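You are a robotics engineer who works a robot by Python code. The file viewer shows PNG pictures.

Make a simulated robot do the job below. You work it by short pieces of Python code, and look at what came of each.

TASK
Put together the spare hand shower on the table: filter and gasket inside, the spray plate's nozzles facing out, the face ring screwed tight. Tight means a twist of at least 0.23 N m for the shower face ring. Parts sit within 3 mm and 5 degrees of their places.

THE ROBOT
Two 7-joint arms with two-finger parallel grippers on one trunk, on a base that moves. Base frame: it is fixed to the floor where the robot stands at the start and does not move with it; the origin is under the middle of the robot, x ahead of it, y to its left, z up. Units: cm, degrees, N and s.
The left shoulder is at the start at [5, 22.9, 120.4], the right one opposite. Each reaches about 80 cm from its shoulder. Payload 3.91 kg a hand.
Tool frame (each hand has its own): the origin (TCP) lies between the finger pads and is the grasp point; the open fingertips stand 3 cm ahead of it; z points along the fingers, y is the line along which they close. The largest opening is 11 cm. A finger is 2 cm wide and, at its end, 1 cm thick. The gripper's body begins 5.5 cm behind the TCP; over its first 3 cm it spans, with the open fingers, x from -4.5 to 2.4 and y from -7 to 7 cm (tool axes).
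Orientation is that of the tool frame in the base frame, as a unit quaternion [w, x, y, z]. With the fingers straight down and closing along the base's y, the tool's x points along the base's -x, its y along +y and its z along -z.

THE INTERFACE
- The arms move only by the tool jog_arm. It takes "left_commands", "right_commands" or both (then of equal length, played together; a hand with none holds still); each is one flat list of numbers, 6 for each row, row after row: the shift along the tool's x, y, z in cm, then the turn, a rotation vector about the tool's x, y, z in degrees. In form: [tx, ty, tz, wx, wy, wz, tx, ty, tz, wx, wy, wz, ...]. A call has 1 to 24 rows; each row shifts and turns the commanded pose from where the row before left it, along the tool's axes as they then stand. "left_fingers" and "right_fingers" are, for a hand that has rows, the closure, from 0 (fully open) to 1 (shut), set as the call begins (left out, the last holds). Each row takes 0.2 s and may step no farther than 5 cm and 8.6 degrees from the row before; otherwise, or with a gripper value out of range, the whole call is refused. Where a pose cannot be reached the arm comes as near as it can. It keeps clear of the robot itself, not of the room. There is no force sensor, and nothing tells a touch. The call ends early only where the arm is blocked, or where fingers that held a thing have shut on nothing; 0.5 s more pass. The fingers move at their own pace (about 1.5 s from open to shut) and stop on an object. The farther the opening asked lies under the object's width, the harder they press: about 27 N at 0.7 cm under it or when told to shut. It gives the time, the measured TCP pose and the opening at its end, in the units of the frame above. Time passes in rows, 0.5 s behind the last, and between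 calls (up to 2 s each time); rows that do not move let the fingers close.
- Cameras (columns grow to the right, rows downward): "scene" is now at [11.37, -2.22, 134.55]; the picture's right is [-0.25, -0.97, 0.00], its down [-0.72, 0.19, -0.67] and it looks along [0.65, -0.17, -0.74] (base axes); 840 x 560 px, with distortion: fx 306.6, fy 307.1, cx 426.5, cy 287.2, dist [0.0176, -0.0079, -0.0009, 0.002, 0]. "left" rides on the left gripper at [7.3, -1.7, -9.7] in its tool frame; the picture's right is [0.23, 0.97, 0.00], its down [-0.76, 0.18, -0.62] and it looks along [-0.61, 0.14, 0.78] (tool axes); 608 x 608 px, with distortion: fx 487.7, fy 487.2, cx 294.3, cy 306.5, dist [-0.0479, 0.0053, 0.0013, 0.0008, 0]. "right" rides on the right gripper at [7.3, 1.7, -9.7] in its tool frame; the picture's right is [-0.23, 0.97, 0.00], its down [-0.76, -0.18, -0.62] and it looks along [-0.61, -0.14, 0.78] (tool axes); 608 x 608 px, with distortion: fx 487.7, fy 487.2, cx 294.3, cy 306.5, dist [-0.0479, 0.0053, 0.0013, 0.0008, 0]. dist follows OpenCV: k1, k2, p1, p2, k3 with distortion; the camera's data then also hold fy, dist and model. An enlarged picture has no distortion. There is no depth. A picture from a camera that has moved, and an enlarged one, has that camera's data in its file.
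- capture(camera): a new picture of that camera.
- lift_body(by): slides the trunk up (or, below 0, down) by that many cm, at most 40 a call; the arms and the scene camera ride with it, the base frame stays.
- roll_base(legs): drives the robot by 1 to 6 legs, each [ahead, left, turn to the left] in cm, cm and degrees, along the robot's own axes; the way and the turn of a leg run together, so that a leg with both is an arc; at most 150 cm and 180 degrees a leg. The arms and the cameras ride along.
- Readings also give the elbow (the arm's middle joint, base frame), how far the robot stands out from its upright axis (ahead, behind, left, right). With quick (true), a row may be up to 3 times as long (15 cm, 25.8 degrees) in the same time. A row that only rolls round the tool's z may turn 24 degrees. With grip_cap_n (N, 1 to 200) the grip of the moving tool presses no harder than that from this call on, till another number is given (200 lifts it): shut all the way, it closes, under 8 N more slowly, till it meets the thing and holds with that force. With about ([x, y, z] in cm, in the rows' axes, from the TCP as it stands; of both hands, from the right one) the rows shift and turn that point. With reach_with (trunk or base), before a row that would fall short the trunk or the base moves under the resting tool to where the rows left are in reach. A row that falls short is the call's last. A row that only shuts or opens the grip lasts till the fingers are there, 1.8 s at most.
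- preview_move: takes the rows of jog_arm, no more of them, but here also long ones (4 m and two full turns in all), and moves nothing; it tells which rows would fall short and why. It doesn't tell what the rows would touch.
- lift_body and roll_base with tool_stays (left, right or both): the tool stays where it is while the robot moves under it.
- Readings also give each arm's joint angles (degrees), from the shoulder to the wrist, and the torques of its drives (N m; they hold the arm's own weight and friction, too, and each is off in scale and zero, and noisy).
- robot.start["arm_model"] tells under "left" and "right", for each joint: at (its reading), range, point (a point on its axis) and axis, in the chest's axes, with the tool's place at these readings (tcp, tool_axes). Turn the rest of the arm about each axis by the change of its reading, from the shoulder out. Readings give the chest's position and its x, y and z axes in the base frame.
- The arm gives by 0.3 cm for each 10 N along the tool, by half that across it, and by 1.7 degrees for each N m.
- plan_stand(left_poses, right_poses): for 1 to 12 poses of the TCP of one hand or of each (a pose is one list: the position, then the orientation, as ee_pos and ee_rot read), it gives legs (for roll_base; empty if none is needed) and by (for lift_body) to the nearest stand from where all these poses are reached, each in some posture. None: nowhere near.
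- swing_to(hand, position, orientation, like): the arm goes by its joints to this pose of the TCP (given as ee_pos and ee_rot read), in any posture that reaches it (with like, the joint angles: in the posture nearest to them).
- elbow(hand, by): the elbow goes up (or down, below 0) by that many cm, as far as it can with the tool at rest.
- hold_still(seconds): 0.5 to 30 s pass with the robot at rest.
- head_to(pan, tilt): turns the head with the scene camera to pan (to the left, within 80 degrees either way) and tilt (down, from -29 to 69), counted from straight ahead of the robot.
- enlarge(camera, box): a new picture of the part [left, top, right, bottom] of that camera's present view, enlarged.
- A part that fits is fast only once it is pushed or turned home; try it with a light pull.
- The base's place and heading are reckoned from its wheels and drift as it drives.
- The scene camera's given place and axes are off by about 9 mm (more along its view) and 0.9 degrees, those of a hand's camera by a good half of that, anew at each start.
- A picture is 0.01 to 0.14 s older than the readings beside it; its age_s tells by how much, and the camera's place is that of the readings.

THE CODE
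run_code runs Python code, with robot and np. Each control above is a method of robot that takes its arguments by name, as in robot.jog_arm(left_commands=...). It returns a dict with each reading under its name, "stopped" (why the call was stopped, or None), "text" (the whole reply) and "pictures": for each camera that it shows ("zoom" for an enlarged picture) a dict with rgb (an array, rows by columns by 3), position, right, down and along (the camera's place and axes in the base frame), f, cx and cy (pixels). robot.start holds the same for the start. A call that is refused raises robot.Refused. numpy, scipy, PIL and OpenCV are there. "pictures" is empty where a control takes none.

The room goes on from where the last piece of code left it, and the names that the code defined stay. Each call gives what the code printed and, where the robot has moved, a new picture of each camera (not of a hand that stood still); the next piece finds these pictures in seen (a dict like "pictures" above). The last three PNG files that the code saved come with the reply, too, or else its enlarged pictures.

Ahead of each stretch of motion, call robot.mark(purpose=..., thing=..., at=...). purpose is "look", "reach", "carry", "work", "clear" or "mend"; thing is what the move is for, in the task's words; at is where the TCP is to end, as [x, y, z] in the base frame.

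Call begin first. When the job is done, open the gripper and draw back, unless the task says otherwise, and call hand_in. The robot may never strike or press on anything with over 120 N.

Request:
begin()

```text
The code runs in /workdir/runs/start0.
t: 0.0
left_ee_pos: [47.89, 12.93, 114.41]
left_ee_rot: [0.0, 0.0, 1.0, -0.001]
left_width: 10.98
left_joint angles: [103.8, 31.6, -85.7, 90.2, -78.0, 101.3, -119.8]
left_joint torques: [19.1, -0.58, 3.95, -1.62, 0.09, -0.13, 0.05]
left_elbow: [31.87, 37.5, 127.21]
right_ee_pos: [39.17, -28.56, 119.03]
right_ee_rot: [0.0, 0.0, 1.0, -0.001]
right_width: 11.0
right_joint angles: [-19.6, 132.8, 32.5, 108.7, -50.3, 83.1, -144.2]
right_joint torques: [8.06, 5.98, 4.51, -3.0, 0.01, -0.03, -0.01]
right_elbow: [14.05, -45.05, 140.4]
trunk travel left (down, up): [-42.4, 7.9]
robot x, y, heading: [-0.07, 0.2, -0.0]
stands out: [52.5, 29.5, 43.8, 52.4]
chest position: [-0.05, -0.04, 120.39]
chest axes: [[1.0, 0.0, 0.0], [0.0, 1.0, 0.0], [0.0, 0.0, 1.0]]
head pan, tilt: [-14.7, 48.1]
at 0 s; pictures: scene, right, left
```

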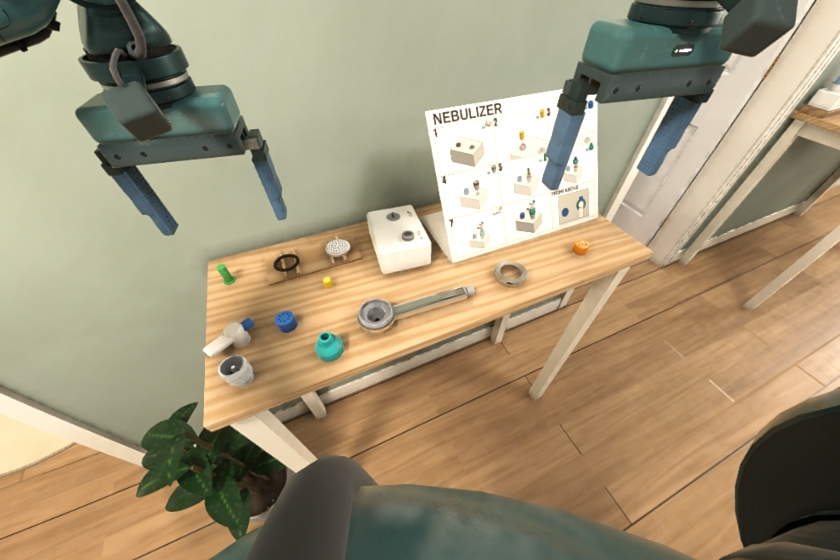

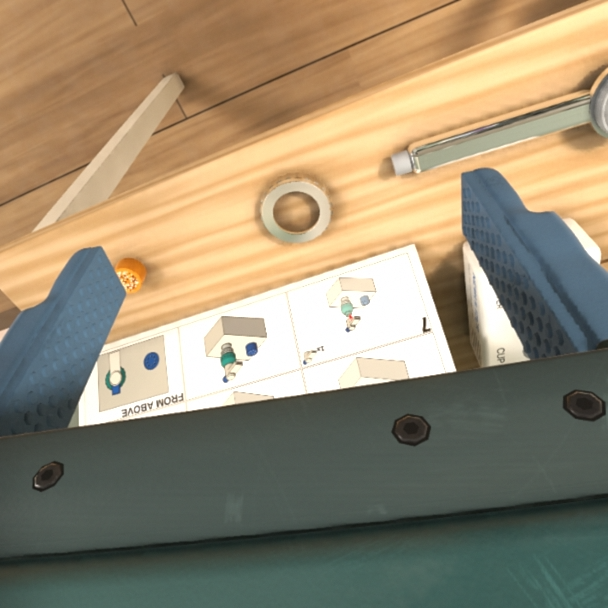

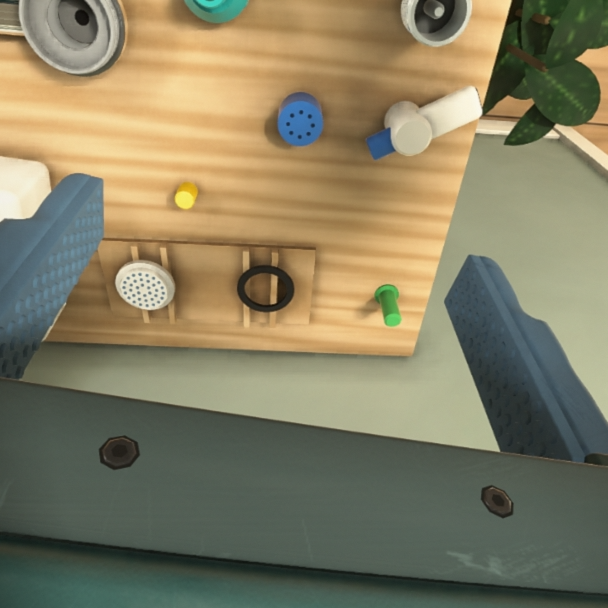

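```python
import json
print(robot.start.keys())
print(robot.start['arm_model'])
for k,p in robot.start['pictures'].items():
    print(k,{a:b for a,b in p.items() if a!='rgb'})
from PIL import Image
def sv(r,name):
    p=r['pictures']['zoom'] if 'zoom' in r['pictures'] else list(r['pictures'].values())[0]
    Image.fromarray(p['rgb']).save(name); return p
z1=sv(robot.enlarge(camera='scene',box=[190,220,400,400]),'z1.png')
z2=sv(robot.enlarge(camera='scene',box=[340,240,500,360]),'z2.png')
z3=sv(robot.enlarge(camera='scene',box=[410,80,630,300]),'z3.png')
print({a:b for a,b in z1.items() if a!='rgb'},z1['rgb'].shape)
```

```text
dict_keys(['stopped', 'text', 't', 'left_ee_pos', 'left_ee_rot', 'left_width', 'left_joint angles', 'left_joint torques', 'left_elbow', 'right_ee_pos', 'right_ee_rot', 'right_width', 'right_joint angles', 'right_joint torques', 'right_elbow', 'trunk travel left (down, up)', 'robot x, y, heading', 'stands out', 'chest position', 'chest axes', 'head pan, tilt', 'pictures', 'arm_model'])
{'left': {'at': [103.82, 31.63, -85.73, 90.16, -78.0, 101.33, -119.8], 'range': [[-66.0, 170.0], [-23.0, 147.0], [-147.0, 147.0], [2.0, 144.0], [-164.0, 164.0], [-115.0, 115.0], [-172.0, 172.0]], 'point': [[5.0, 16.46, 0.0], [5.0, 22.9, 0.0], [12.69, 27.78, 1.89], [31.61, 37.46, 6.7], [37.95, 30.34, 9.0], [47.9, 12.98, 13.01], [47.9, 12.98, 7.51]], 'axis': [[0.0, -1.0, 0.0], [-0.2389, 0.0, 0.9711], [-0.8268, -0.5244, -0.2034], [0.2761, -0.0634, -0.959], [-0.4876, 0.8506, -0.1967], [0.8675, 0.4974, 0.0], [-0.0001, 0.0001, 1.0]], 'slides': [False, False, False, False, False, False, False], 'tcp': [47.9, 12.98, -5.99], 'tool_axes': [[-1.0, -0.0004, -0.0001], [-0.0004, 1.0, -0.0001], [0.0001, -0.0001, -1.0]]}, 'right': {'at': [-19.61, 132.81, 32.53, 108.66, -50.25, 83.06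, -144.17], 'range': [[-66.0, 170.0], [-23.0, 147.0], [-147.0, 147.0], [2.0, 144.0], [-164.0, 164.0], [-115.0, 115.0], [-172.0, 172.0]], 'point': [[5.0, -16.46, 0.0], [5.0, -22.9, 0.0], [7.12, -29.72, 5.95], [13.92, -44.91, 20.02], [22.67, -40.49, 20.13], [39.1, -28.64, 17.67], [39.1, -28.64, 12.17]], 'axis': [[0.0, -1.0, 0.0], [-0.942, 0.0, 0.3356], [0.228, -0.7337, 0.6401], [-0.299, 0.5729, 0.7631], [0.8049, 0.5809, -0.1208], [-0.5852, 0.8109, -0.0002], [0.0002, -0.0001, -1.0]], 'slides': [False, False, False, False, False, False, False], 'tcp': [39.1, -28.64, -1.33], 'tool_axes': [[-1.0, 0.0001, -0.0002], [0.0001, 1.0, -0.0001], [0.0002, -0.0001, -1.0]]}}
scene {'position': array([ 11.37,  -2.22, 134.55]), 'right': array([-0.2539, -0.9672,  0.    ]), 'down': array([-0.7199,  0.1889, -0.6679]), 'along': array([ 0.646 , -0.1695, -0.7443]), 'f': 306.6, 'cx': 426.5, 'cy': 287.2, 'fy': 307.1, 'dist': array([ 0.0176, -0.0079, -0.0009,  0.002 ,  0.    ]), 'model': 'radial', 'age_s': 0.047}
right {'position': array([ 31.86, -26.89, 128.81]), 'right': array([ 0.2279,  0.9737, -0.0014]), 'down': array([ 0.7617, -0.1774,  0.6232]), 'along': array([ 0.6066, -0.1431, -0.782 ]), 'f': 487.7, 'cx': 294.3, 'cy': 306.5, 'fy': 487.2, 'dist': array([-0.0479,  0.0053,  0.0013,  0.0008,  0.    ]), 'model': 'radial', 'age_s': 0.029}
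left {'position': array([ 40.53,  11.4 , 124.14]), 'right': array([-0.2259,  0.9742,  0.0014]), 'down': array([0.7627, 0.176 , 0.6224]), 'along': array([ 0.606 ,  0.1417, -0.7827]), 'f': 487.7, 'cx': 294.3, 'cy': 306.5, 'fy': 487.2, 'dist': array([-0.0479,  0.0053,  0.0013,  0.0008,  0.    ]), 'model': 'radial', 'age_s': 0.035}
{'position': array([ 11.37,  -2.22, 134.55]), 'right': array([-0.2539, -0.9672,  0.    ]), 'down': array([-0.7199,  0.1889, -0.6679]), 'along': array([ 0.646 , -0.1695, -0.7443]), 'f': 964.0, 'cx': 832.3, 'cy': 210.5, 'age_s': 0.047} (564, 840, 3)
at 0 s; pictures: z1.png, z2.png, z3.png
```

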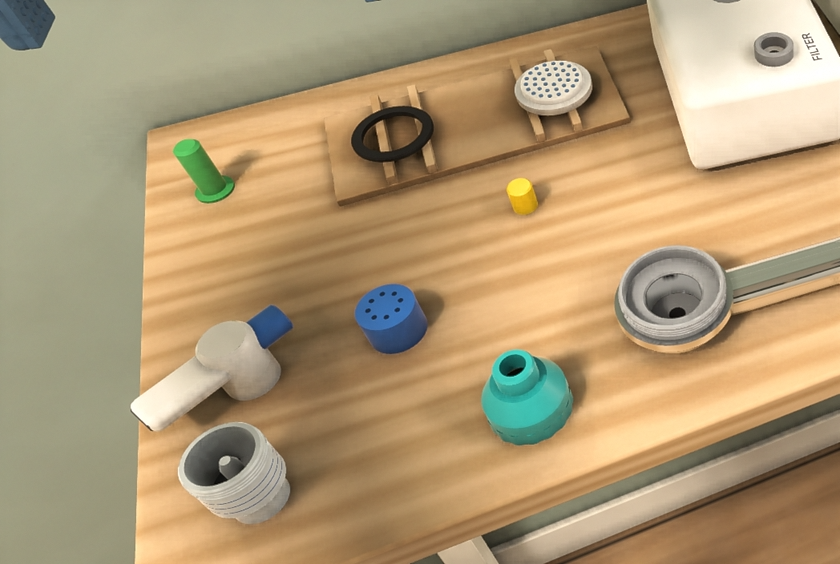

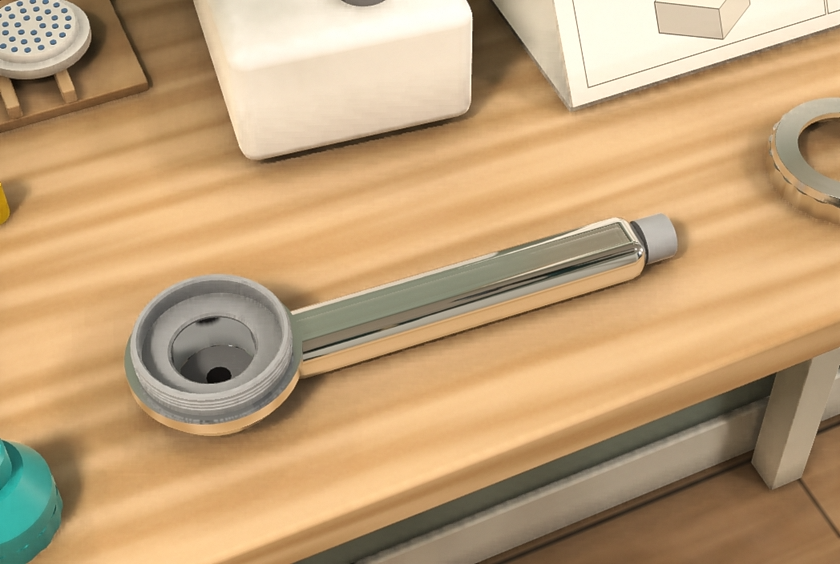

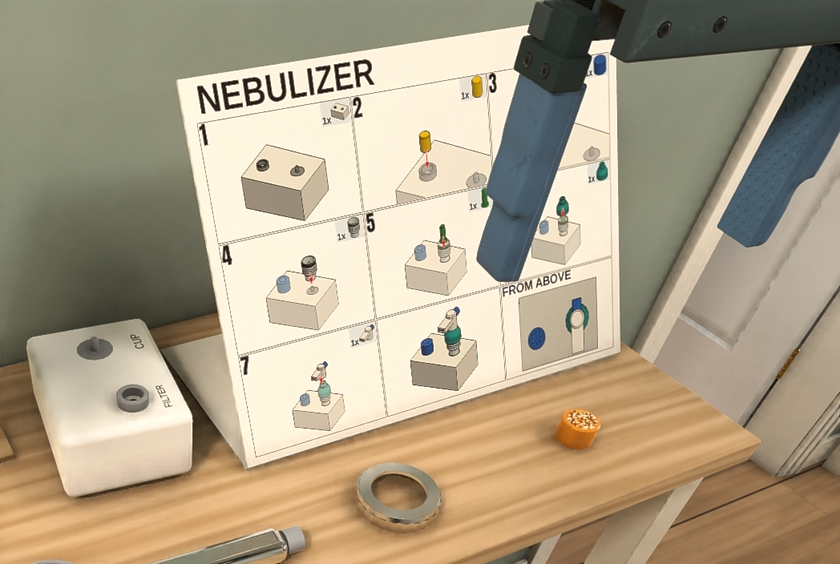

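```python
Z={}
def zoom(cam,box,name):
    p=sv(robot.enlarge(camera=cam,box=list(box)),name+'.png'); Z[name]=p; return p
zoom('scene',[555,230,610,267],'s_filt')
zoom('scene',[480,253,540,293],'s_ring')
zoom('scene',[343,292,412,338],'s_head')
for k in Z: print(k,{a:b for a,b in Z[k].items() if a!='rgb'},Z[k]['rgb'].shape)
```

```text
s_filt {'position': array([ 11.37,  -2.22, 134.55]), 'right': array([-0.2539, -0.9672,  0.    ]), 'down': array([-0.7199,  0.1889, -0.6679]), 'along': array([ 0.646 , -0.1695, -0.7443]), 'f': 4659.9, 'cx': -1933.4, 'cy': 864.9, 'age_s': 0.047} (564, 840, 3)
s_ring {'position': array([ 11.37,  -2.22, 134.55]), 'right': array([-0.2539, -0.9672,  0.    ]), 'down': array([-0.7199,  0.1889, -0.6679]), 'along': array([ 0.646 , -0.1695, -0.7443]), 'f': 4323.3, 'cx': -753.2, 'cy': 481.3, 'age_s': 0.047} (564, 840, 3)
s_head {'position': array([ 11.37,  -2.22, 134.55]), 'right': array([-0.2539, -0.9672,  0.    ]), 'down': array([-0.7199,  0.1889, -0.6679]), 'along': array([ 0.646 , -0.1695, -0.7443]), 'f': 3731.3, 'cx': 1016.6, 'cy': -55.8, 'age_s': 0.047} (564, 840, 3)
at 0 s; pictures: s_filt.png, s_ring.png, s_head.png
```

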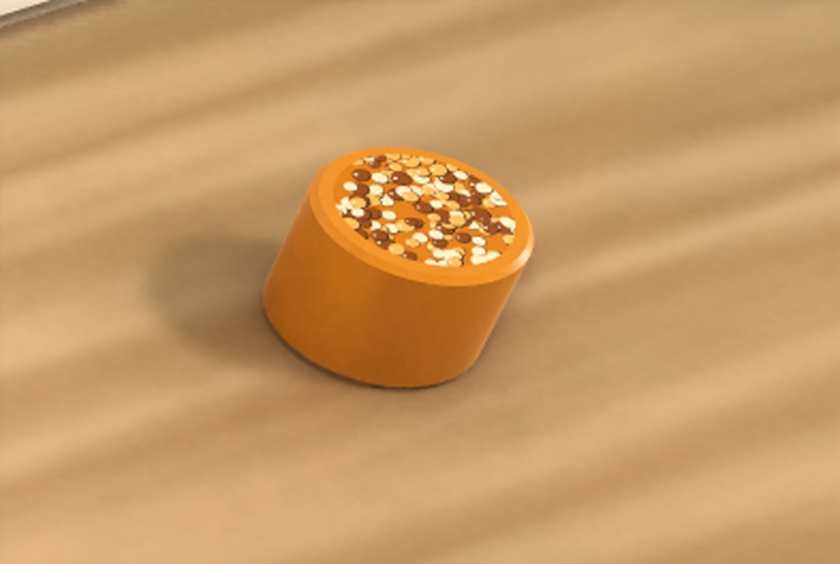

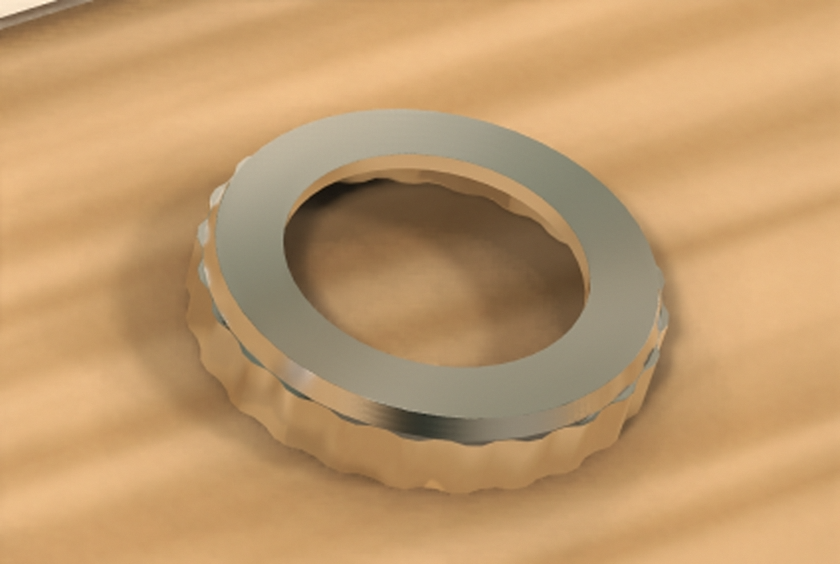

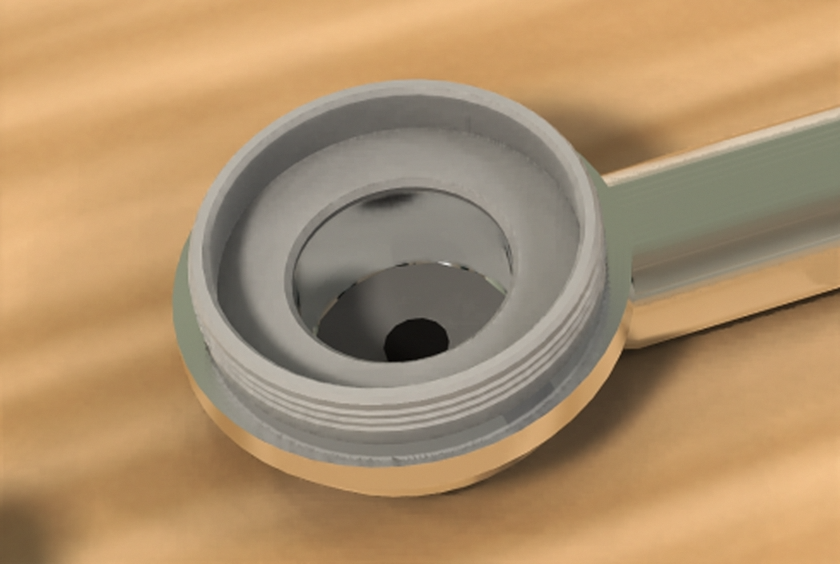

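```python
zoom('right',[85,230,175,320],'r_filt')
zoom('right',[245,160,345,260],'r_ring')
zoom('left',[0,0,140,140],'l_head')
for k in Z: print(k,{a:b for a,b in Z[k].items() if a!='rgb'},Z[k]['rgb'].shape)
```

```text
s_filt {'position': array([ 11.37,  -2.22, 134.55]), 'right': array([-0.2539, -0.9672,  0.    ]), 'down': array([-0.7199,  0.1889, -0.6679]), 'along': array([ 0.646 , -0.1695, -0.7443]), 'f': 4659.9, 'cx': -1933.4, 'cy': 864.9, 'age_s': 0.047} (564, 840, 3)
s_ring {'position': array([ 11.37,  -2.22, 134.55]), 'right': array([-0.2539, -0.9672,  0.    ]), 'down': array([-0.7199,  0.1889, -0.6679]), 'along': array([ 0.646 , -0.1695, -0.7443]), 'f': 4323.3, 'cx': -753.2, 'cy': 481.3, 'age_s': 0.047} (564, 840, 3)
s_head {'position': array([ 11.37,  -2.22, 134.55]), 'right': array([-0.2539, -0.9672,  0.    ]), 'down': array([-0.7199,  0.1889, -0.6679]), 'along': array([ 0.646 , -0.1695, -0.7443]), 'f': 3731.3, 'cx': 1016.6, 'cy': -55.8, 'age_s': 0.047} (564, 840, 3)
r_filt {'position': array([ 31.86, -26.89, 128.81]), 'right': array([ 0.2279,  0.9737, -0.0014]), 'down': array([ 0.7617, -0.1774,  0.6232]), 'along': array([ 0.6066, -0.1431, -0.782 ]), 'f': 3219.7, 'cx': 1398.0, 'cy': 515.4, 'age_s': 0.029} (608, 608, 3)
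r_ring {'position': array([ 31.86, -26.89, 128.81]), 'right': array([ 0.2279,  0.9737, -0.0014]), 'down': array([ 0.7617, -0.1774,  0.6232]), 'along': array([ 0.6066, -0.1431, -0.782 ]), 'f': 2935.0, 'cx': 300.1, 'cy': 888.1, 'age_s': 0.029} (608, 608, 3)
l_head {'position': array([ 40.53,  11.4 , 124.14]), 'right': array([-0.2259,  0.9742,  0.0014]), 'down': array([0.7627, 0.176 , 0.6224]), 'along': array([ 0.606 ,  0.1417, -0.7827]), 'f': 1965.5, 'cx': 1236.3, 'cy': 1288.3, 'age_s': 0.035} (608, 608, 3)
at 0 s; pictures: r_filt.png, r_ring.png, l_head.png
```

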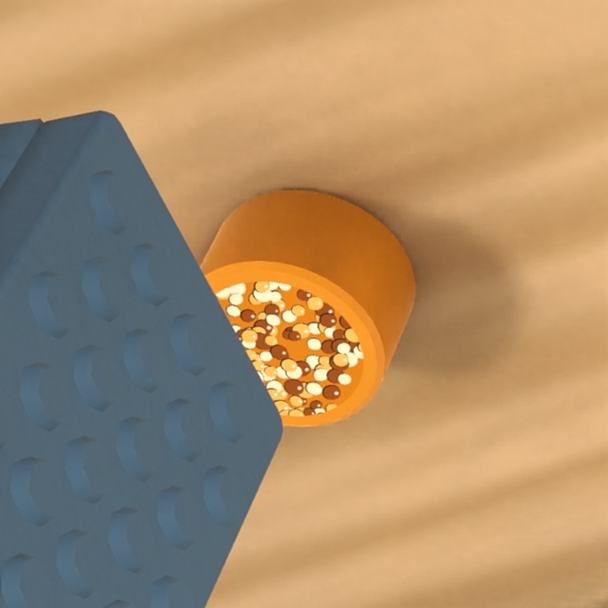

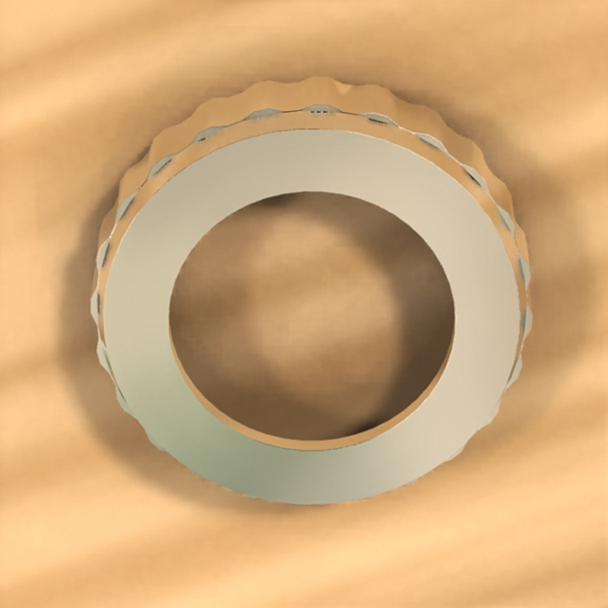

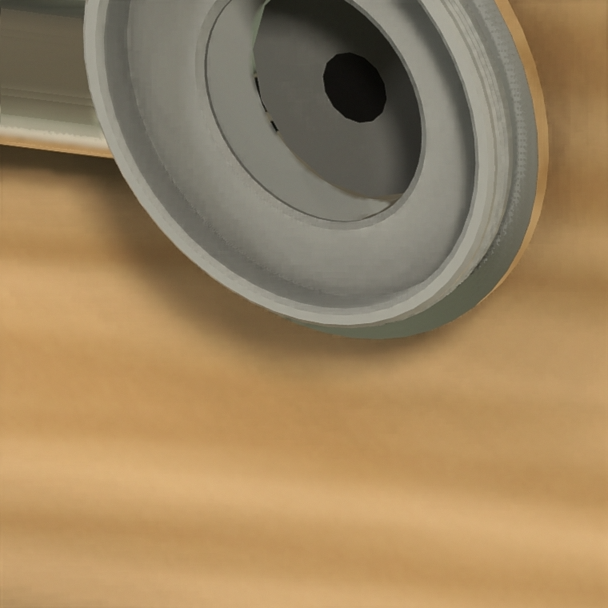

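```python
zoom('left',[95,235,195,335],'l_plate')
zoom('left',[215,238,315,338],'l_gask')
zoom('scene',[262,222,368,292],'s_rack')
```

```text
at 0 s; pictures: l_plate.png, l_gask.png, s_rack.png
```

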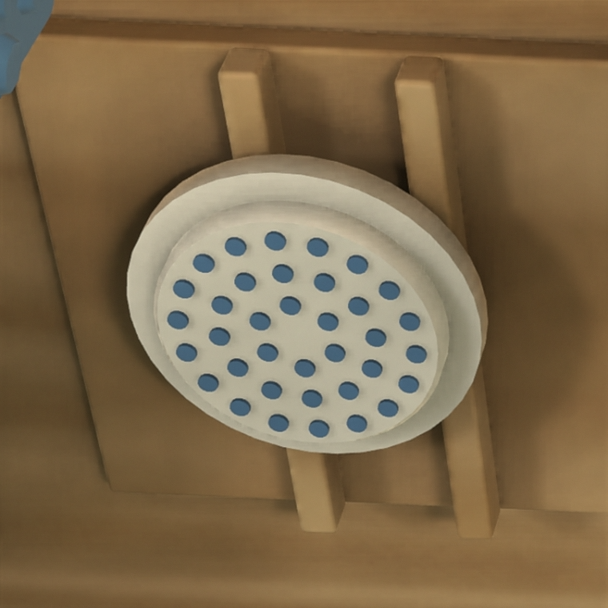

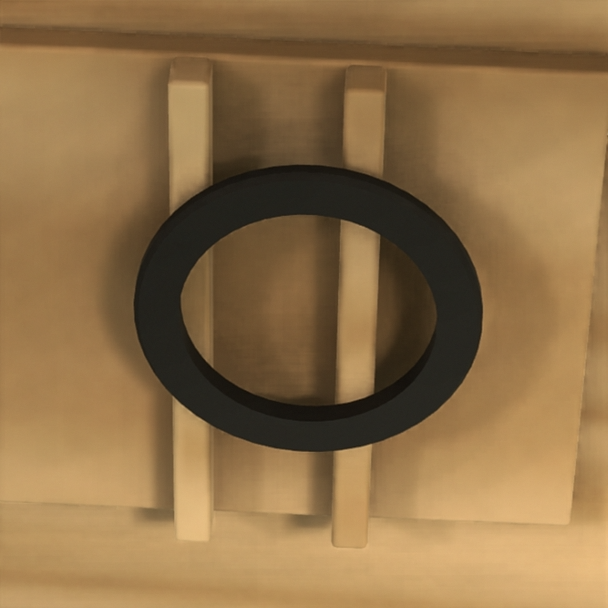

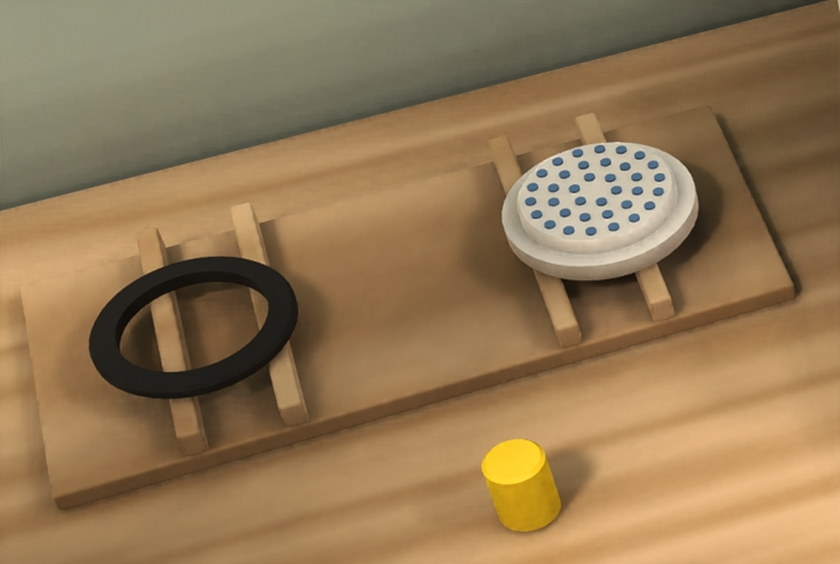

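```python
import cv2
from scipy.optimize import least_squares
from scipy.spatial.transform import Rotation as Rot
def ray(p,u,v):
    if 'dist' in p and p.get('dist') is not None:
        K=np.array([[p['f'],0,p['cx']],[0,p.get('fy',p['f']),p['cy']],[0,0,1.]])
        x,y=cv2.undistortPoints(np.array([[[u,v]]],float),K,np.array(p['dist'],float))[0,0]
    else:
        x=(u-p['cx'])/p['f']; y=(v-p['cy'])/p['f']
    d=np.array(p['right'])*x+np.array(p['down'])*y+np.array(p['along'])
    return np.array(p['position'],float),d/np.linalg.norm(d)
def proj(p,X):
    X=np.atleast_2d(X)-np.array(p['position'])
    c=np.stack([X@p['right'],X@p['down'],X@p['along']],1)
    if 'dist' in p and p.get('dist') is not None:
        K=np.array([[p['f'],0,p['cx']],[0,p.get('fy',p['f']),p['cy']],[0,0,1.]])
        return cv2.projectPoints(c,np.zeros(3),np.zeros(3),K,np.array(p['dist'],float))[0][:,0]
    return np.stack([c[:,0]/c[:,2]*p['f']+p['cx'],c[:,1]/c[:,2]*p['f']+p['cy']],1)
def onz(p,u,v,z):
    o,d=ray(p,u,v); return o+d*(z-o[2])/d[2]
def tri(*obs):
    A=np.zeros((3,3));b=np.zeros(3);R=[]
    for p,u,v in obs:
        o,d=ray(p,u,v);M=np.eye(3)-np.outer(d,d);A+=M;b+=M@o;R.append((o,M))
    X=np.linalg.solve(A,b);return X.round(2),[round(float(np.linalg.norm(M@(X-o))),2) for o,M in R]
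print('gasket',tri((Z['l_gask'],308,311),(Z['s_rack'],193,323)))
print('plate',tri((Z['l_plate'],297,337),(Z['s_rack'],596,190)))
print('rail tip',tri((Z['l_gask'],188,87),(Z['s_rack'],191,435)))
print('rail tip',tri((Z['l_gask'],364,93),(Z['s_rack'],292,405)))
print('rail tip',tri((Z['l_plate'],417,83),(Z['s_rack'],569,327)))
print('board corner',tri((Z['l_gask'],570,523),(Z['s_rack'],21,287)))
print('head hole',tri((Z['l_head'],354,88),(Z['s_head'],416,343)))
print('ring',tri((Z['r_ring'],312,320),(Z['s_ring'],437,260)))
print('filter',tri((Z['r_filt'],280,348),(Z['s_filt'],424,210)))
```

```text
gasket (array([67.18, 15.07, 87.73]), [0.18, 0.18])
plate (array([69.84,  3.91, 87.87]), [0.06, 0.06])
rail tip (array([61.25, 13.39, 90.02]), [1.33, 1.33])
rail tip (array([65.69, 14.33, 84.72]), [1.06, 1.06])
rail tip (array([65.71,  5.22, 86.46]), [0.08, 0.08])
board corner (array([71.26, 20.29, 86.69]), [0.22, 0.22])
head hole (array([48.54, -1.98, 85.04]), [0.19, 0.19])
ring (array([ 52.82, -31.93,  86.99]), [0.37, 0.37])
filter (array([ 55.58, -50.49,  88.54]), [0.48, 0.48])
at 0 s; pictures: none, as the robot has not moved
```

```python
S0=robot.start['pictures']
s=S0['scene']
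for n,(u,v) in dict(FL=(204,427),FR=(653,251),BL=(208,261),signL=(452,263),signR=(598,217),boxFL=(383,274),boxFR=(431,264),hend=(475,291),h0=(396,313)).items():
    print(n,onz(s,u,v,85.3).round(1))
for n,(u,v) in dict(legFR=(536,398),legBR=(498,343),legBL=(320,418)).items():
    print(n,onz(s,u,v,0).round(1))
print(tri((s,452,263),(S0['right'],414,244)))
print(tri((s,473,290),(S0['right'],393,164)))
# sign top corner: same y as bottom
for (u,v),yy in (((426,112),onz(s,452,263,85.3)[1]),):
    o,d=ray(s,u,v);print('sign top',o+d*(yy-o[1])/d[1])
q=[0,0,1,0]
print(robot.plan_stand(left_poses=[[67.2,15,90]+q,[69.8,3.9,90]+q,[48.5,-2,91]+q,[52.8,-32,88.5]+q],right_poses=[[55.6,-50.5,89]+q,[48.5,-2,91]+q,[49,-19,88.5]+q]))
Image.fromarray(s['rgb']).resize((1680,1120),Image.LANCZOS).save('big.png')
```

```text
FL [35.  26.8 85.3]
FR [ 51.6 -68.5  85.3]
BL [74.9 33.7 85.3]
signL [ 59.9 -21.1  85.3]
signR [ 66.9 -64.4  85.3]
boxFL [60.4 -5.  85.3]
boxFR [ 60.8 -16.3  85.3]
hend [ 50.4 -23.2  85.3]
h0 [48.9 -5.7 85.3]
legFR [ 52. -63.   0.]
legBR [ 82.3 -58.2   0. ]
legBL [67.4 30.   0. ]
(array([ 60.06, -20.98,  85.4 ]), [0.2, 0.2])
(array([ 50.44, -22.34,  86.22]), [0.34, 0.34])
sign top [ 83.81787221 -21.06902259 109.43124462]
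{'stopped': None, 'text': 'legs: [[22.5, -15.0, 0.0]]\nby: 0.0', 'legs': [[22.5, -15.0, 0.0]], 'by': 0.0, 'pictures': {}}
at 0 s; pictures: scene, big.png
```

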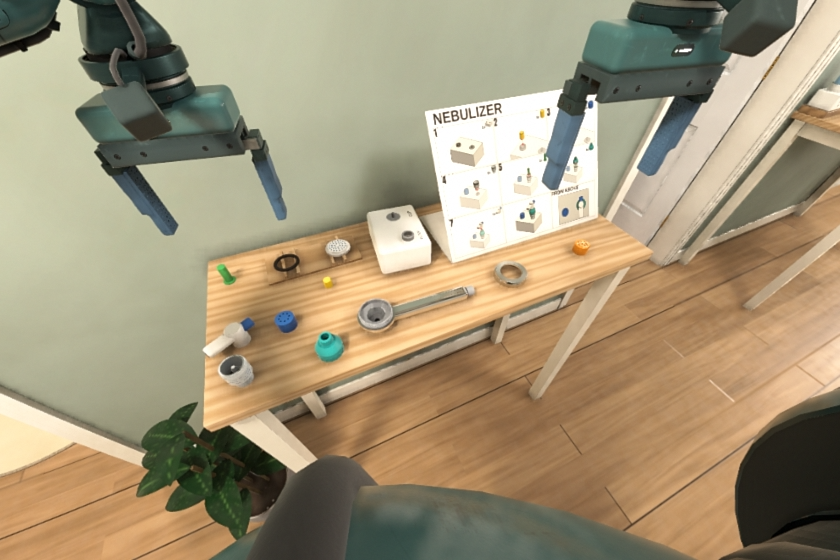

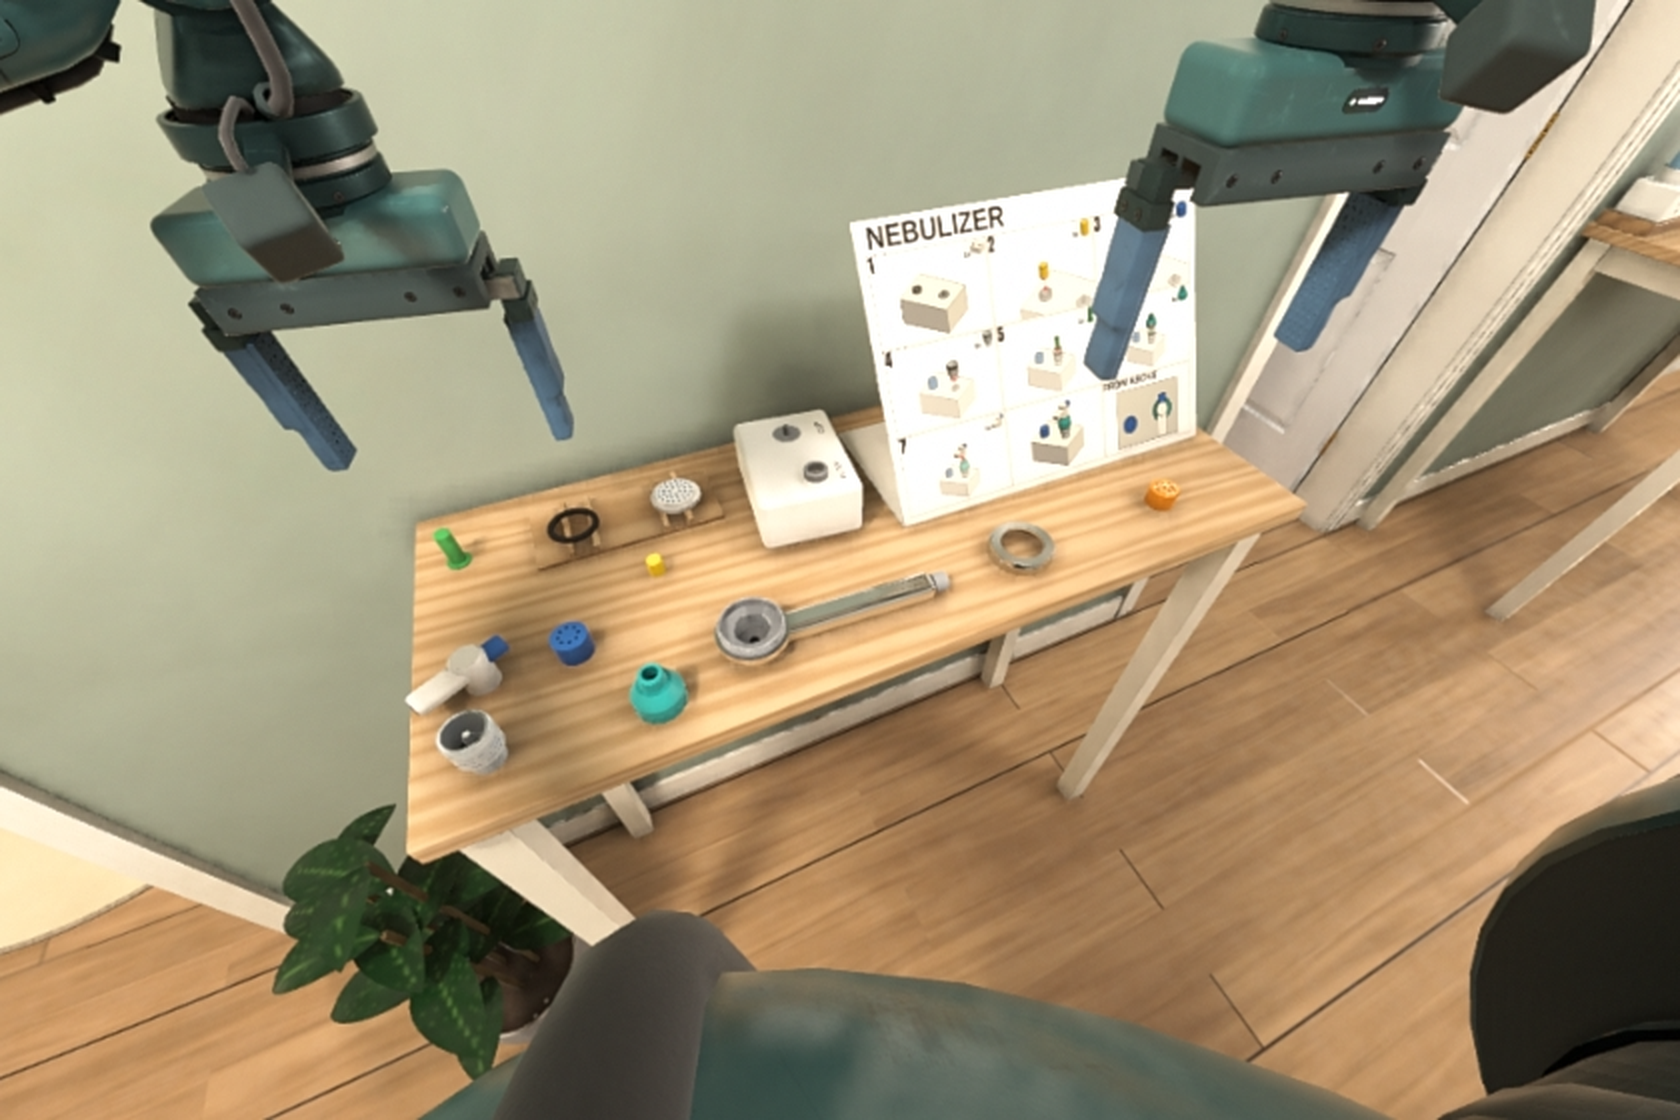

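```python
zoom('left',[0,150,200,350],'l_fA');zoom('left',[408,230,608,430],'l_fB')
zoom('right',[0,220,200,420],'r_fA');zoom('right',[408,140,608,340],'r_fB')
im=np.vstack([np.hstack([Z['l_fA']['rgb'],Z['l_fB']['rgb']]),np.hstack([Z['r_fA']['rgb'],Z['r_fB']['rgb']])]).copy()
def q2R(q): return Rot.from_quat([q[1],q[2],q[3],q[0]]).as_matrix()
def R2q(R):
    q=Rot.from_matrix(R).as_quat(); return [q[3],q[0],q[1],q[2]]
for i,(n,h) in enumerate((('l_fA','left'),('l_fB','left'),('r_fA','right'),('r_fB','right'))):
    P=np.array(robot.start[h+'_ee_pos']);R=q2R(robot.start[h+'_ee_rot'])
    for x in(-1,0,1):
        for y in(-5.5,5.5):
            for z in (3,0):
                u,v=proj(Z[n],P+R@[x,y,z])[0]
                if 0<u<608 and 0<v<608: cv2.circle(im,(int(u+608*(i%2)),int(v+608*(i//2))),3,(255,0,0),-1)
Image.fromarray(im).save('f.png')
AM=robot.start['arm_model']
def fk(h,q):
    m=AM[h];R=np.eye(3);t=np.zeros(3);pts=[]
    for i in range(7):
        a=np.array(m['axis'][i]);p=np.array(m['point'][i]);pts.append(R@p+t)
        Ri=Rot.from_rotvec(a/np.linalg.norm(a)*np.radians(q[i]-m['at'][i])).as_matrix()
        t=t+R@(p-Ri@p);R=R@Ri
    return R@np.array(m['tcp'])+t,R@np.array(m['tool_axes']).T,pts
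def Rdown(yaw): return Rot.from_euler('z',yaw,degrees=True).as_matrix()@np.diag([-1.,1,-1])
def ik(h,P,R,q0):
    lo,hi=np.array(AM[h]['range']).T
    def f(q):
        p,r,_=fk(h,q);return np.r_[p-P,Rot.from_matrix(R.T@r).as_rotvec()*30,(q-q0)*0.003]
    r=least_squares(f,np.clip(q0,lo+.1,hi-.1),bounds=(lo,hi));return r.x,np.linalg.norm(r.fun[:6])
for chest in ([15,-14,120.4],[14,-14,114],[16,-12,120.4]):
    print(chest)
    for h,L in (('left',[([67.2,15,90.3],10),([69.8,3.9,90.3],10),([48.5,-2,92],10),([52.8,-32,88.5],-20),([48.5,-2,91],90)]),('right',[([55.6,-50.5,89.5],10),([48.5,-2,91],10),([50,-18,88.5],95)])):
        q=np.array(AM[h]['at'])
        for P,yaw in L:
            q,e=ik(h,np.array(P)-chest,Rdown(yaw),q);print(' ',h,P,yaw,q.round(0),round(e,2),(fk(h,q)[2][3]+chest).round(0))
```

```text
[15, -14, 120.4]
  left [67.2, 15, 90.3] 10 [  82.   47.  -98.   81.  -94.   76. -135.] 0.0 [ 42.  30. 117.]
  left [69.8, 3.9, 90.3] 10 [  82.   30.  -97.   74.  -94.   77. -126.] 0.0 [ 47.  23. 116.]
  left [48.5, -2, 92] 10 [  80.   40.  -99.  125. -105.   82.  -84.] 0.0 [ 44.  27. 116.]
  left [52.8, -32, 88.5] -20 [  75.  -18.  -98.   63. -102.   81. -116.] 0.0 [ 48.  -3. 113.]
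  left [48.5, -2, 91] 90 [  65.   40.  -84.  124. -112.   92.   -8.] 0.0 [ 43.  27. 110.]
  right [55.6, -50.5, 89.5] 10 [ -57.  126.   20.  106.  -79.   46. -154.] 0.0 [ 37. -62. 129.]
  right [48.5, -2, 91] 10 [-66. 147.  59. 130. -87.  47. -99.] 21.54 [ 45. -52. 130.]
  right [50, -18, 88.5] 95 [ -66.  147.   45.  133. -104.   46. -172.] 11.04 [ 45. -53. 130.]
[14, -14, 114]
  left [67.2, 15, 90.3] 10 [  88.   47.  -95.   82.  -91.   83. -135.] 0.0 [ 42.  30. 113.]
  left [69.8, 3.9, 90.3] 10 [  87.   30.  -95.   74.  -90.   84. -127.] 0.0 [ 47.  23. 113.]
  left [48.5, -2, 92] 10 [ 89.  41. -95. 125. -94.  86. -85.] 0.0 [ 44.  28. 113.]
  left [52.8, -32, 88.5] -20 [  84.  -18.  -95.   66.  -94.   84. -116.] 0.0 [ 48.  -3. 111.]
  left [48.5, -2, 91] 90 [ 83.  41. -90. 125. -98.  89.  -6.] 0.0 [ 44.  28. 111.]
  right [55.6, -50.5, 89.5] 10 [ -47.  124.   21.  107.  -74.   55. -158.] 0.0 [ 33. -62. 125.]
  right [48.5, -2, 91] 10 [ -66.  147.   67.  128.  -81.   54. -101.] 19.45 [ 44. -52. 124.]
  right [50, -18, 88.5] 95 [ -66.  147.   56.  133.  -97.   55. -172.] 9.01 [ 44. -52. 124.]
[16, -12, 120.4]
  left [67.2, 15, 90.3] 10 [  82.   46.  -98.   85.  -95.   76. -130.] 0.0 [ 44.  32. 117.]
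  left [69.8, 3.9, 90.3] 10 [  82.   29.  -97.   76.  -95.   77. -122.] 0.0 [ 49.  24. 116.]
  left [48.5, -2, 92] 10 [  80.   36.  -99.  125. -106.   83.  -80.] 0.0 [ 47.  28. 115.]
  left [52.8, -32, 88.5] -20 [  74.  -22.  -98.   60. -102.   81. -116.] 0.01 [ 48.  -3. 112.]
  left [48.5, -2, 91] 90 [  62.   36.  -82.  124. -114.   95.   -5.] 0.0 [ 44.  28. 108.]
  right [55.6, -50.5, 89.5] 10 [ -54.  122.   18.  106.  -80.   47. -157.] 0.0 [ 36. -61. 129.]
  right [48.5, -2, 91] 10 [-66. 147.  58. 131. -87.  47. -98.] 19.86 [ 46. -50. 130.]
  right [50, -18, 88.5] 95 [ -66.  147.   44.  134. -105.   46. -172.] 9.45 [ 46. -51. 130.]
at 0 s; pictures: r_fA.png, r_fB.png, f.png
```

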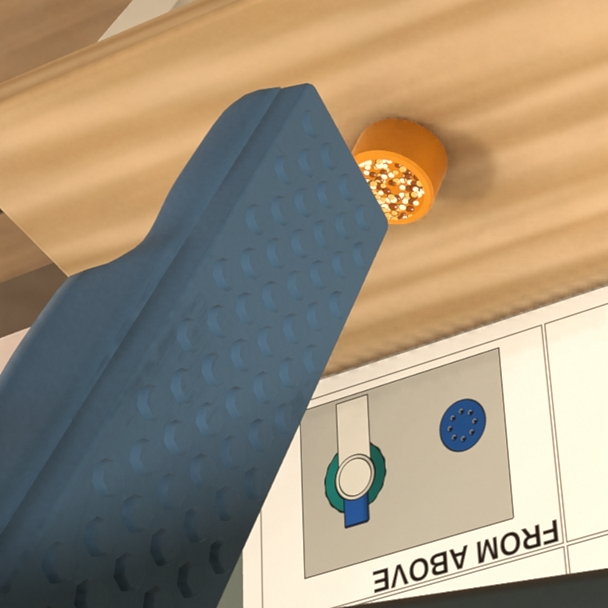

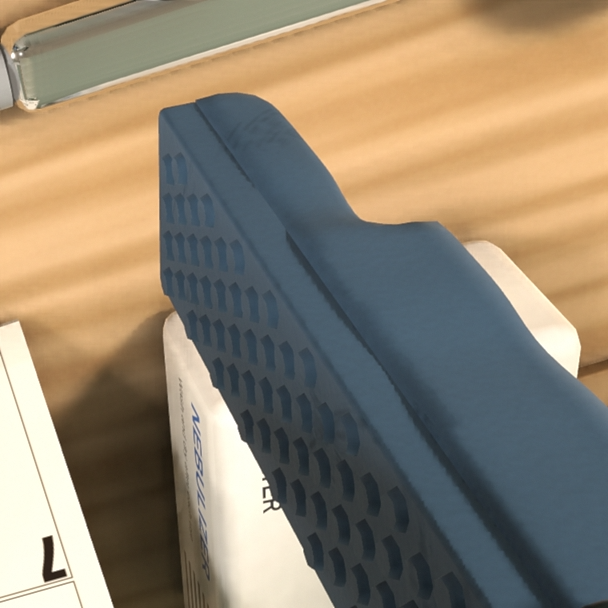

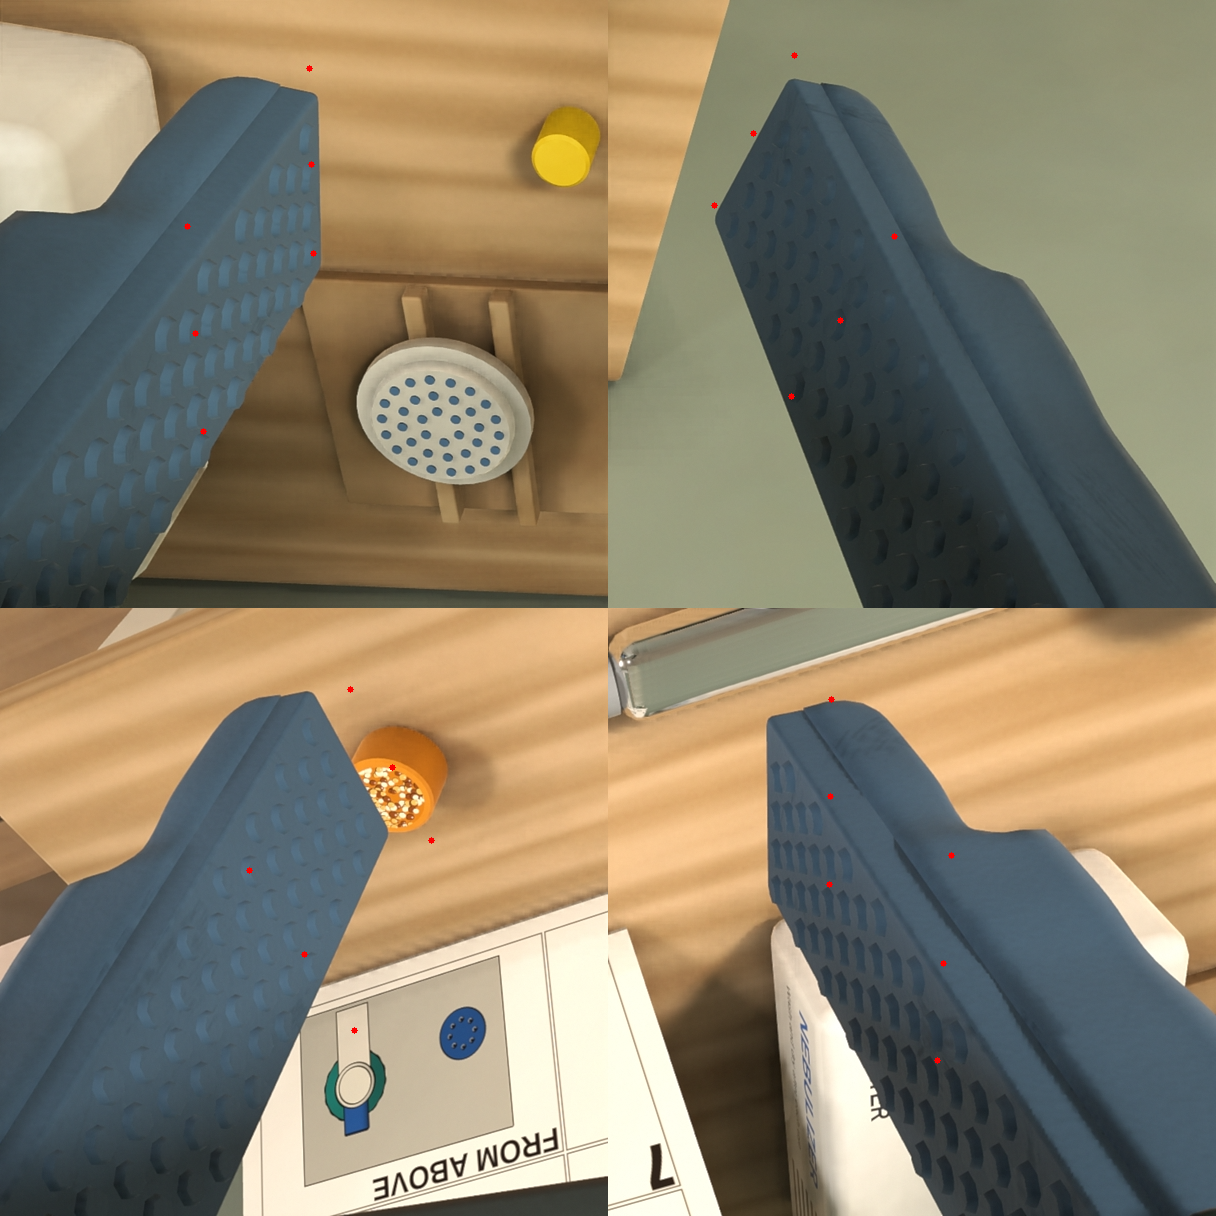

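```python
np.set_printoptions(suppress=True,linewidth=150)
chest=np.array([15,-15,120.4])
def Rtilt(yaw,t): return Rdown(yaw)@Rot.from_euler('y',t,degrees=True).as_matrix()
q=np.array([100,50,-100,110,-90,85,-130.])
for P,R in [([53,-50,107],Rdown(0)),([55.6,-50.5,89.5],Rdown(0)),([48.5,-2,91],Rdown(0)),([48.5,-2,91],Rdown(40)),([50,-19,88.5],Rtilt(-85,40))]:
    q,e=ik('right',np.array(P)-chest,R,q);print(P,q.round(0),round(e,2),(fk('right',q)[2][3]+chest).round(0),R[:,2].round(2))
q0=np.array(AM['right']['at'])
for seed in ([100,50,-100,110,-90,85,-130.],[70,60,-70,110,-90,85,-130.],[120,60,-120,110,-90,85,-130.]):
    q1,e=ik('right',np.array([53,-50,107])-chest,Rdown(0),np.array(seed));print(q1.round(0))
    for s_ in np.linspace(0,1,7):
        p,r,pts=fk('right',q0+(q1-q0)*s_);print('  ',(p+[0,0,120.4]).round(0),r[:,2].round(2),(pts[3]+[0,0,120.4]).round(0))
```

```text
[53, -50, 107] [ 106.   77.  -97.  116.  -83.   96. -140.] 0.0 [ 29. -68. 123.] [ 0.  0. -1.]
[55.6, -50.5, 89.5] [  86.   70. -108.  107.  -98.   70. -142.] 0.0 [ 32. -66. 119.] [ 0.  0. -1.]
[48.5, -2, 91] [  81.   -8. -100.   87.  -99.   80.  -83.] 0.0 [ 50. -32. 115.] [ 0.  0. -1.]
[48.5, -2, 91] [  82.   -8. -102.   87.  -97.   79. -123.] 0.0 [ 50. -31. 116.] [ 0.  0. -1.]
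[50, -19, 88.5] [ 61.  45. -90. 115. -97.  45. -34.] 0.0 [ 40. -59. 109.] [-0.06  0.64 -0.77]
[ 106.   77.  -97.  116.  -83.   96. -140.]
   [ 39. -29. 119.] [ 0. -0. -1.] [ 14. -45. 140.]
   [ 36. -38. 120.] [ 0.07  0.01 -1.  ] [  7. -49. 138.]
   [ 33. -44. 116.] [ 0.09  0.08 -0.99] [  2. -51. 133.]
   [ 32. -44. 112.] [ 0.08  0.18 -0.98] [  2. -53. 127.]
   [ 34. -41. 108.] [ 0.04  0.23 -0.97] [  4. -54. 122.]
   [ 36. -38. 107.] [ 0.    0.17 -0.98] [  9. -54. 121.]
   [ 38. -35. 107.] [-0. -0. -1.] [ 14. -53. 123.]
[  78.   76.  -65.  116.  -87.  103. -140.]
   [ 39. -29. 119.] [ 0. -0. -1.] [ 14. -45. 140.]
   [ 37. -37. 119.] [ 0.05 -0.   -1.  ] [  8. -49. 138.]
   [ 34. -42. 117.] [ 0.06  0.04 -1.  ] [  4. -51. 133.]
   [ 33. -44. 113.] [ 0.05  0.1  -0.99] [  3. -53. 127.]
   [ 34. -42. 109.] [ 0.02  0.14 -0.99] [  5. -54. 123.]
   [ 36. -39. 107.] [-0.01  0.11 -0.99] [  9. -54. 120.]
   [ 38. -35. 107.] [ 0.  0. -1.] [ 14. -52. 119.]
[ 124.   75. -118.  116.  -80.   91. -141.]
   [ 39. -29. 119.] [ 0. -0. -1.] [ 14. -45. 140.]
   [ 36. -39. 120.] [ 0.08  0.02 -1.  ] [  6. -49. 138.]
   [ 33. -44. 116.] [ 0.11  0.13 -0.98] [  1. -52. 132.]
   [ 32. -44. 111.] [ 0.1   0.25 -0.96] [  1. -53. 125.]
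   [ 34. -40. 107.] [ 0.05  0.3  -0.95] [  5. -54. 121.]
   [ 36. -36. 106.] [ 0.    0.22 -0.98] [ 10. -54. 121.]
   [ 38. -35. 107.] [-0. -0. -1.] [ 14. -52. 125.]
at 0 s; pictures: none, as the robot has not moved
```

```python
for k in Z: Z[k]['stand']=0; Z[k]['cam']={'s':'scene','l':'left','r':'right'}[k[0]]; Z[k]['st']=robot.start
robot.mark(purpose='reach',thing='filter',at=[53,-50,106])
r=robot.swing_to(hand='right',position=[38,-35,106],orientation=[0,0,1,0],like=[100,76,-95,116,-85,95,-140])
print(r['text'])
if not r['stopped']:
    r=robot.roll_base(legs=[[15,-15,0]]);print(r['text'])
ST=r
```

```text
t: 4.3
left_ee_pos: [47.89, 12.94, 114.42]
left_ee_rot: [0.0, 0.0, 1.0, -0.001]
left_width: 10.98
left_joint angles: [103.7, 31.6, -85.6, 90.1, -78.1, 101.5, -119.8]
left_joint torques: [19.42, -0.92, 4.04, -1.62, 0.12, -0.12, 0.06]
left_elbow: [31.45, 37.6, 127.08]
right_ee_pos: [38.08, -34.98, 106.0]
right_ee_rot: [0.001, -0.001, 1.0, 0.0]
right_width: 11.0
right_joint angles: [96.3, 77.0, -88.2, 116.7, -85.1, 96.4, -140.0]
right_joint torques: [7.76, -0.8, 5.94, -0.04, -0.1, -0.13, -0.03]
right_elbow: [13.69, -52.7, 121.18]
trunk travel left (down, up): [-42.4, 7.9]
robot x, y, heading: [-0.07, 0.2, -0.0]
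stands out: [52.5, 29.5, 43.8, 58.9]
chest position: [-0.05, -0.04, 120.37]
chest axes: [[1.0, 0.0, 0.0], [0.0, 1.0, 0.0], [0.0, 0.0, 1.0]]
head pan, tilt: [-14.7, 48.1]
t: 6.6
left_ee_pos: [62.54, -1.4, 114.42]
left_ee_rot: [0.0, -0.001, 1.0, -0.001]
left_width: 10.98
left_joint angles: [103.7, 31.6, -85.6, 90.2, -78.1, 101.4, -119.8]
left_joint torques: [18.84, -0.55, 4.03, -1.62, 0.11, -0.1, 0.04]
left_elbow: [46.18, 23.12, 127.01]
right_ee_pos: [52.6, -49.28, 106.0]
right_ee_rot: [0.001, -0.001, 1.0, 0.0]
right_width: 11.0
right_joint angles: [96.3, 77.0, -88.1, 116.7, -85.1, 96.3, -140.1]
right_joint torques: [8.29, -0.66, 5.52, -0.15, 0.0, -0.06, 0.01]
right_elbow: [28.55, -66.81, 121.52]
trunk travel left (down, up): [-42.4, 7.9]
robot x, y, heading: [14.45, -13.95, 0.1]
stands out: [52.6, 29.5, 43.7, 58.9]
chest position: [14.65, -14.36, 120.38]
chest axes: [[1.0, 0.0007, -0.0002], [-0.0007, 1.0, 0.0004], [0.0002, -0.0004, 1.0]]
head pan, tilt: [-14.7, 48.1]
at 7 s; pictures: scene, right, left
```

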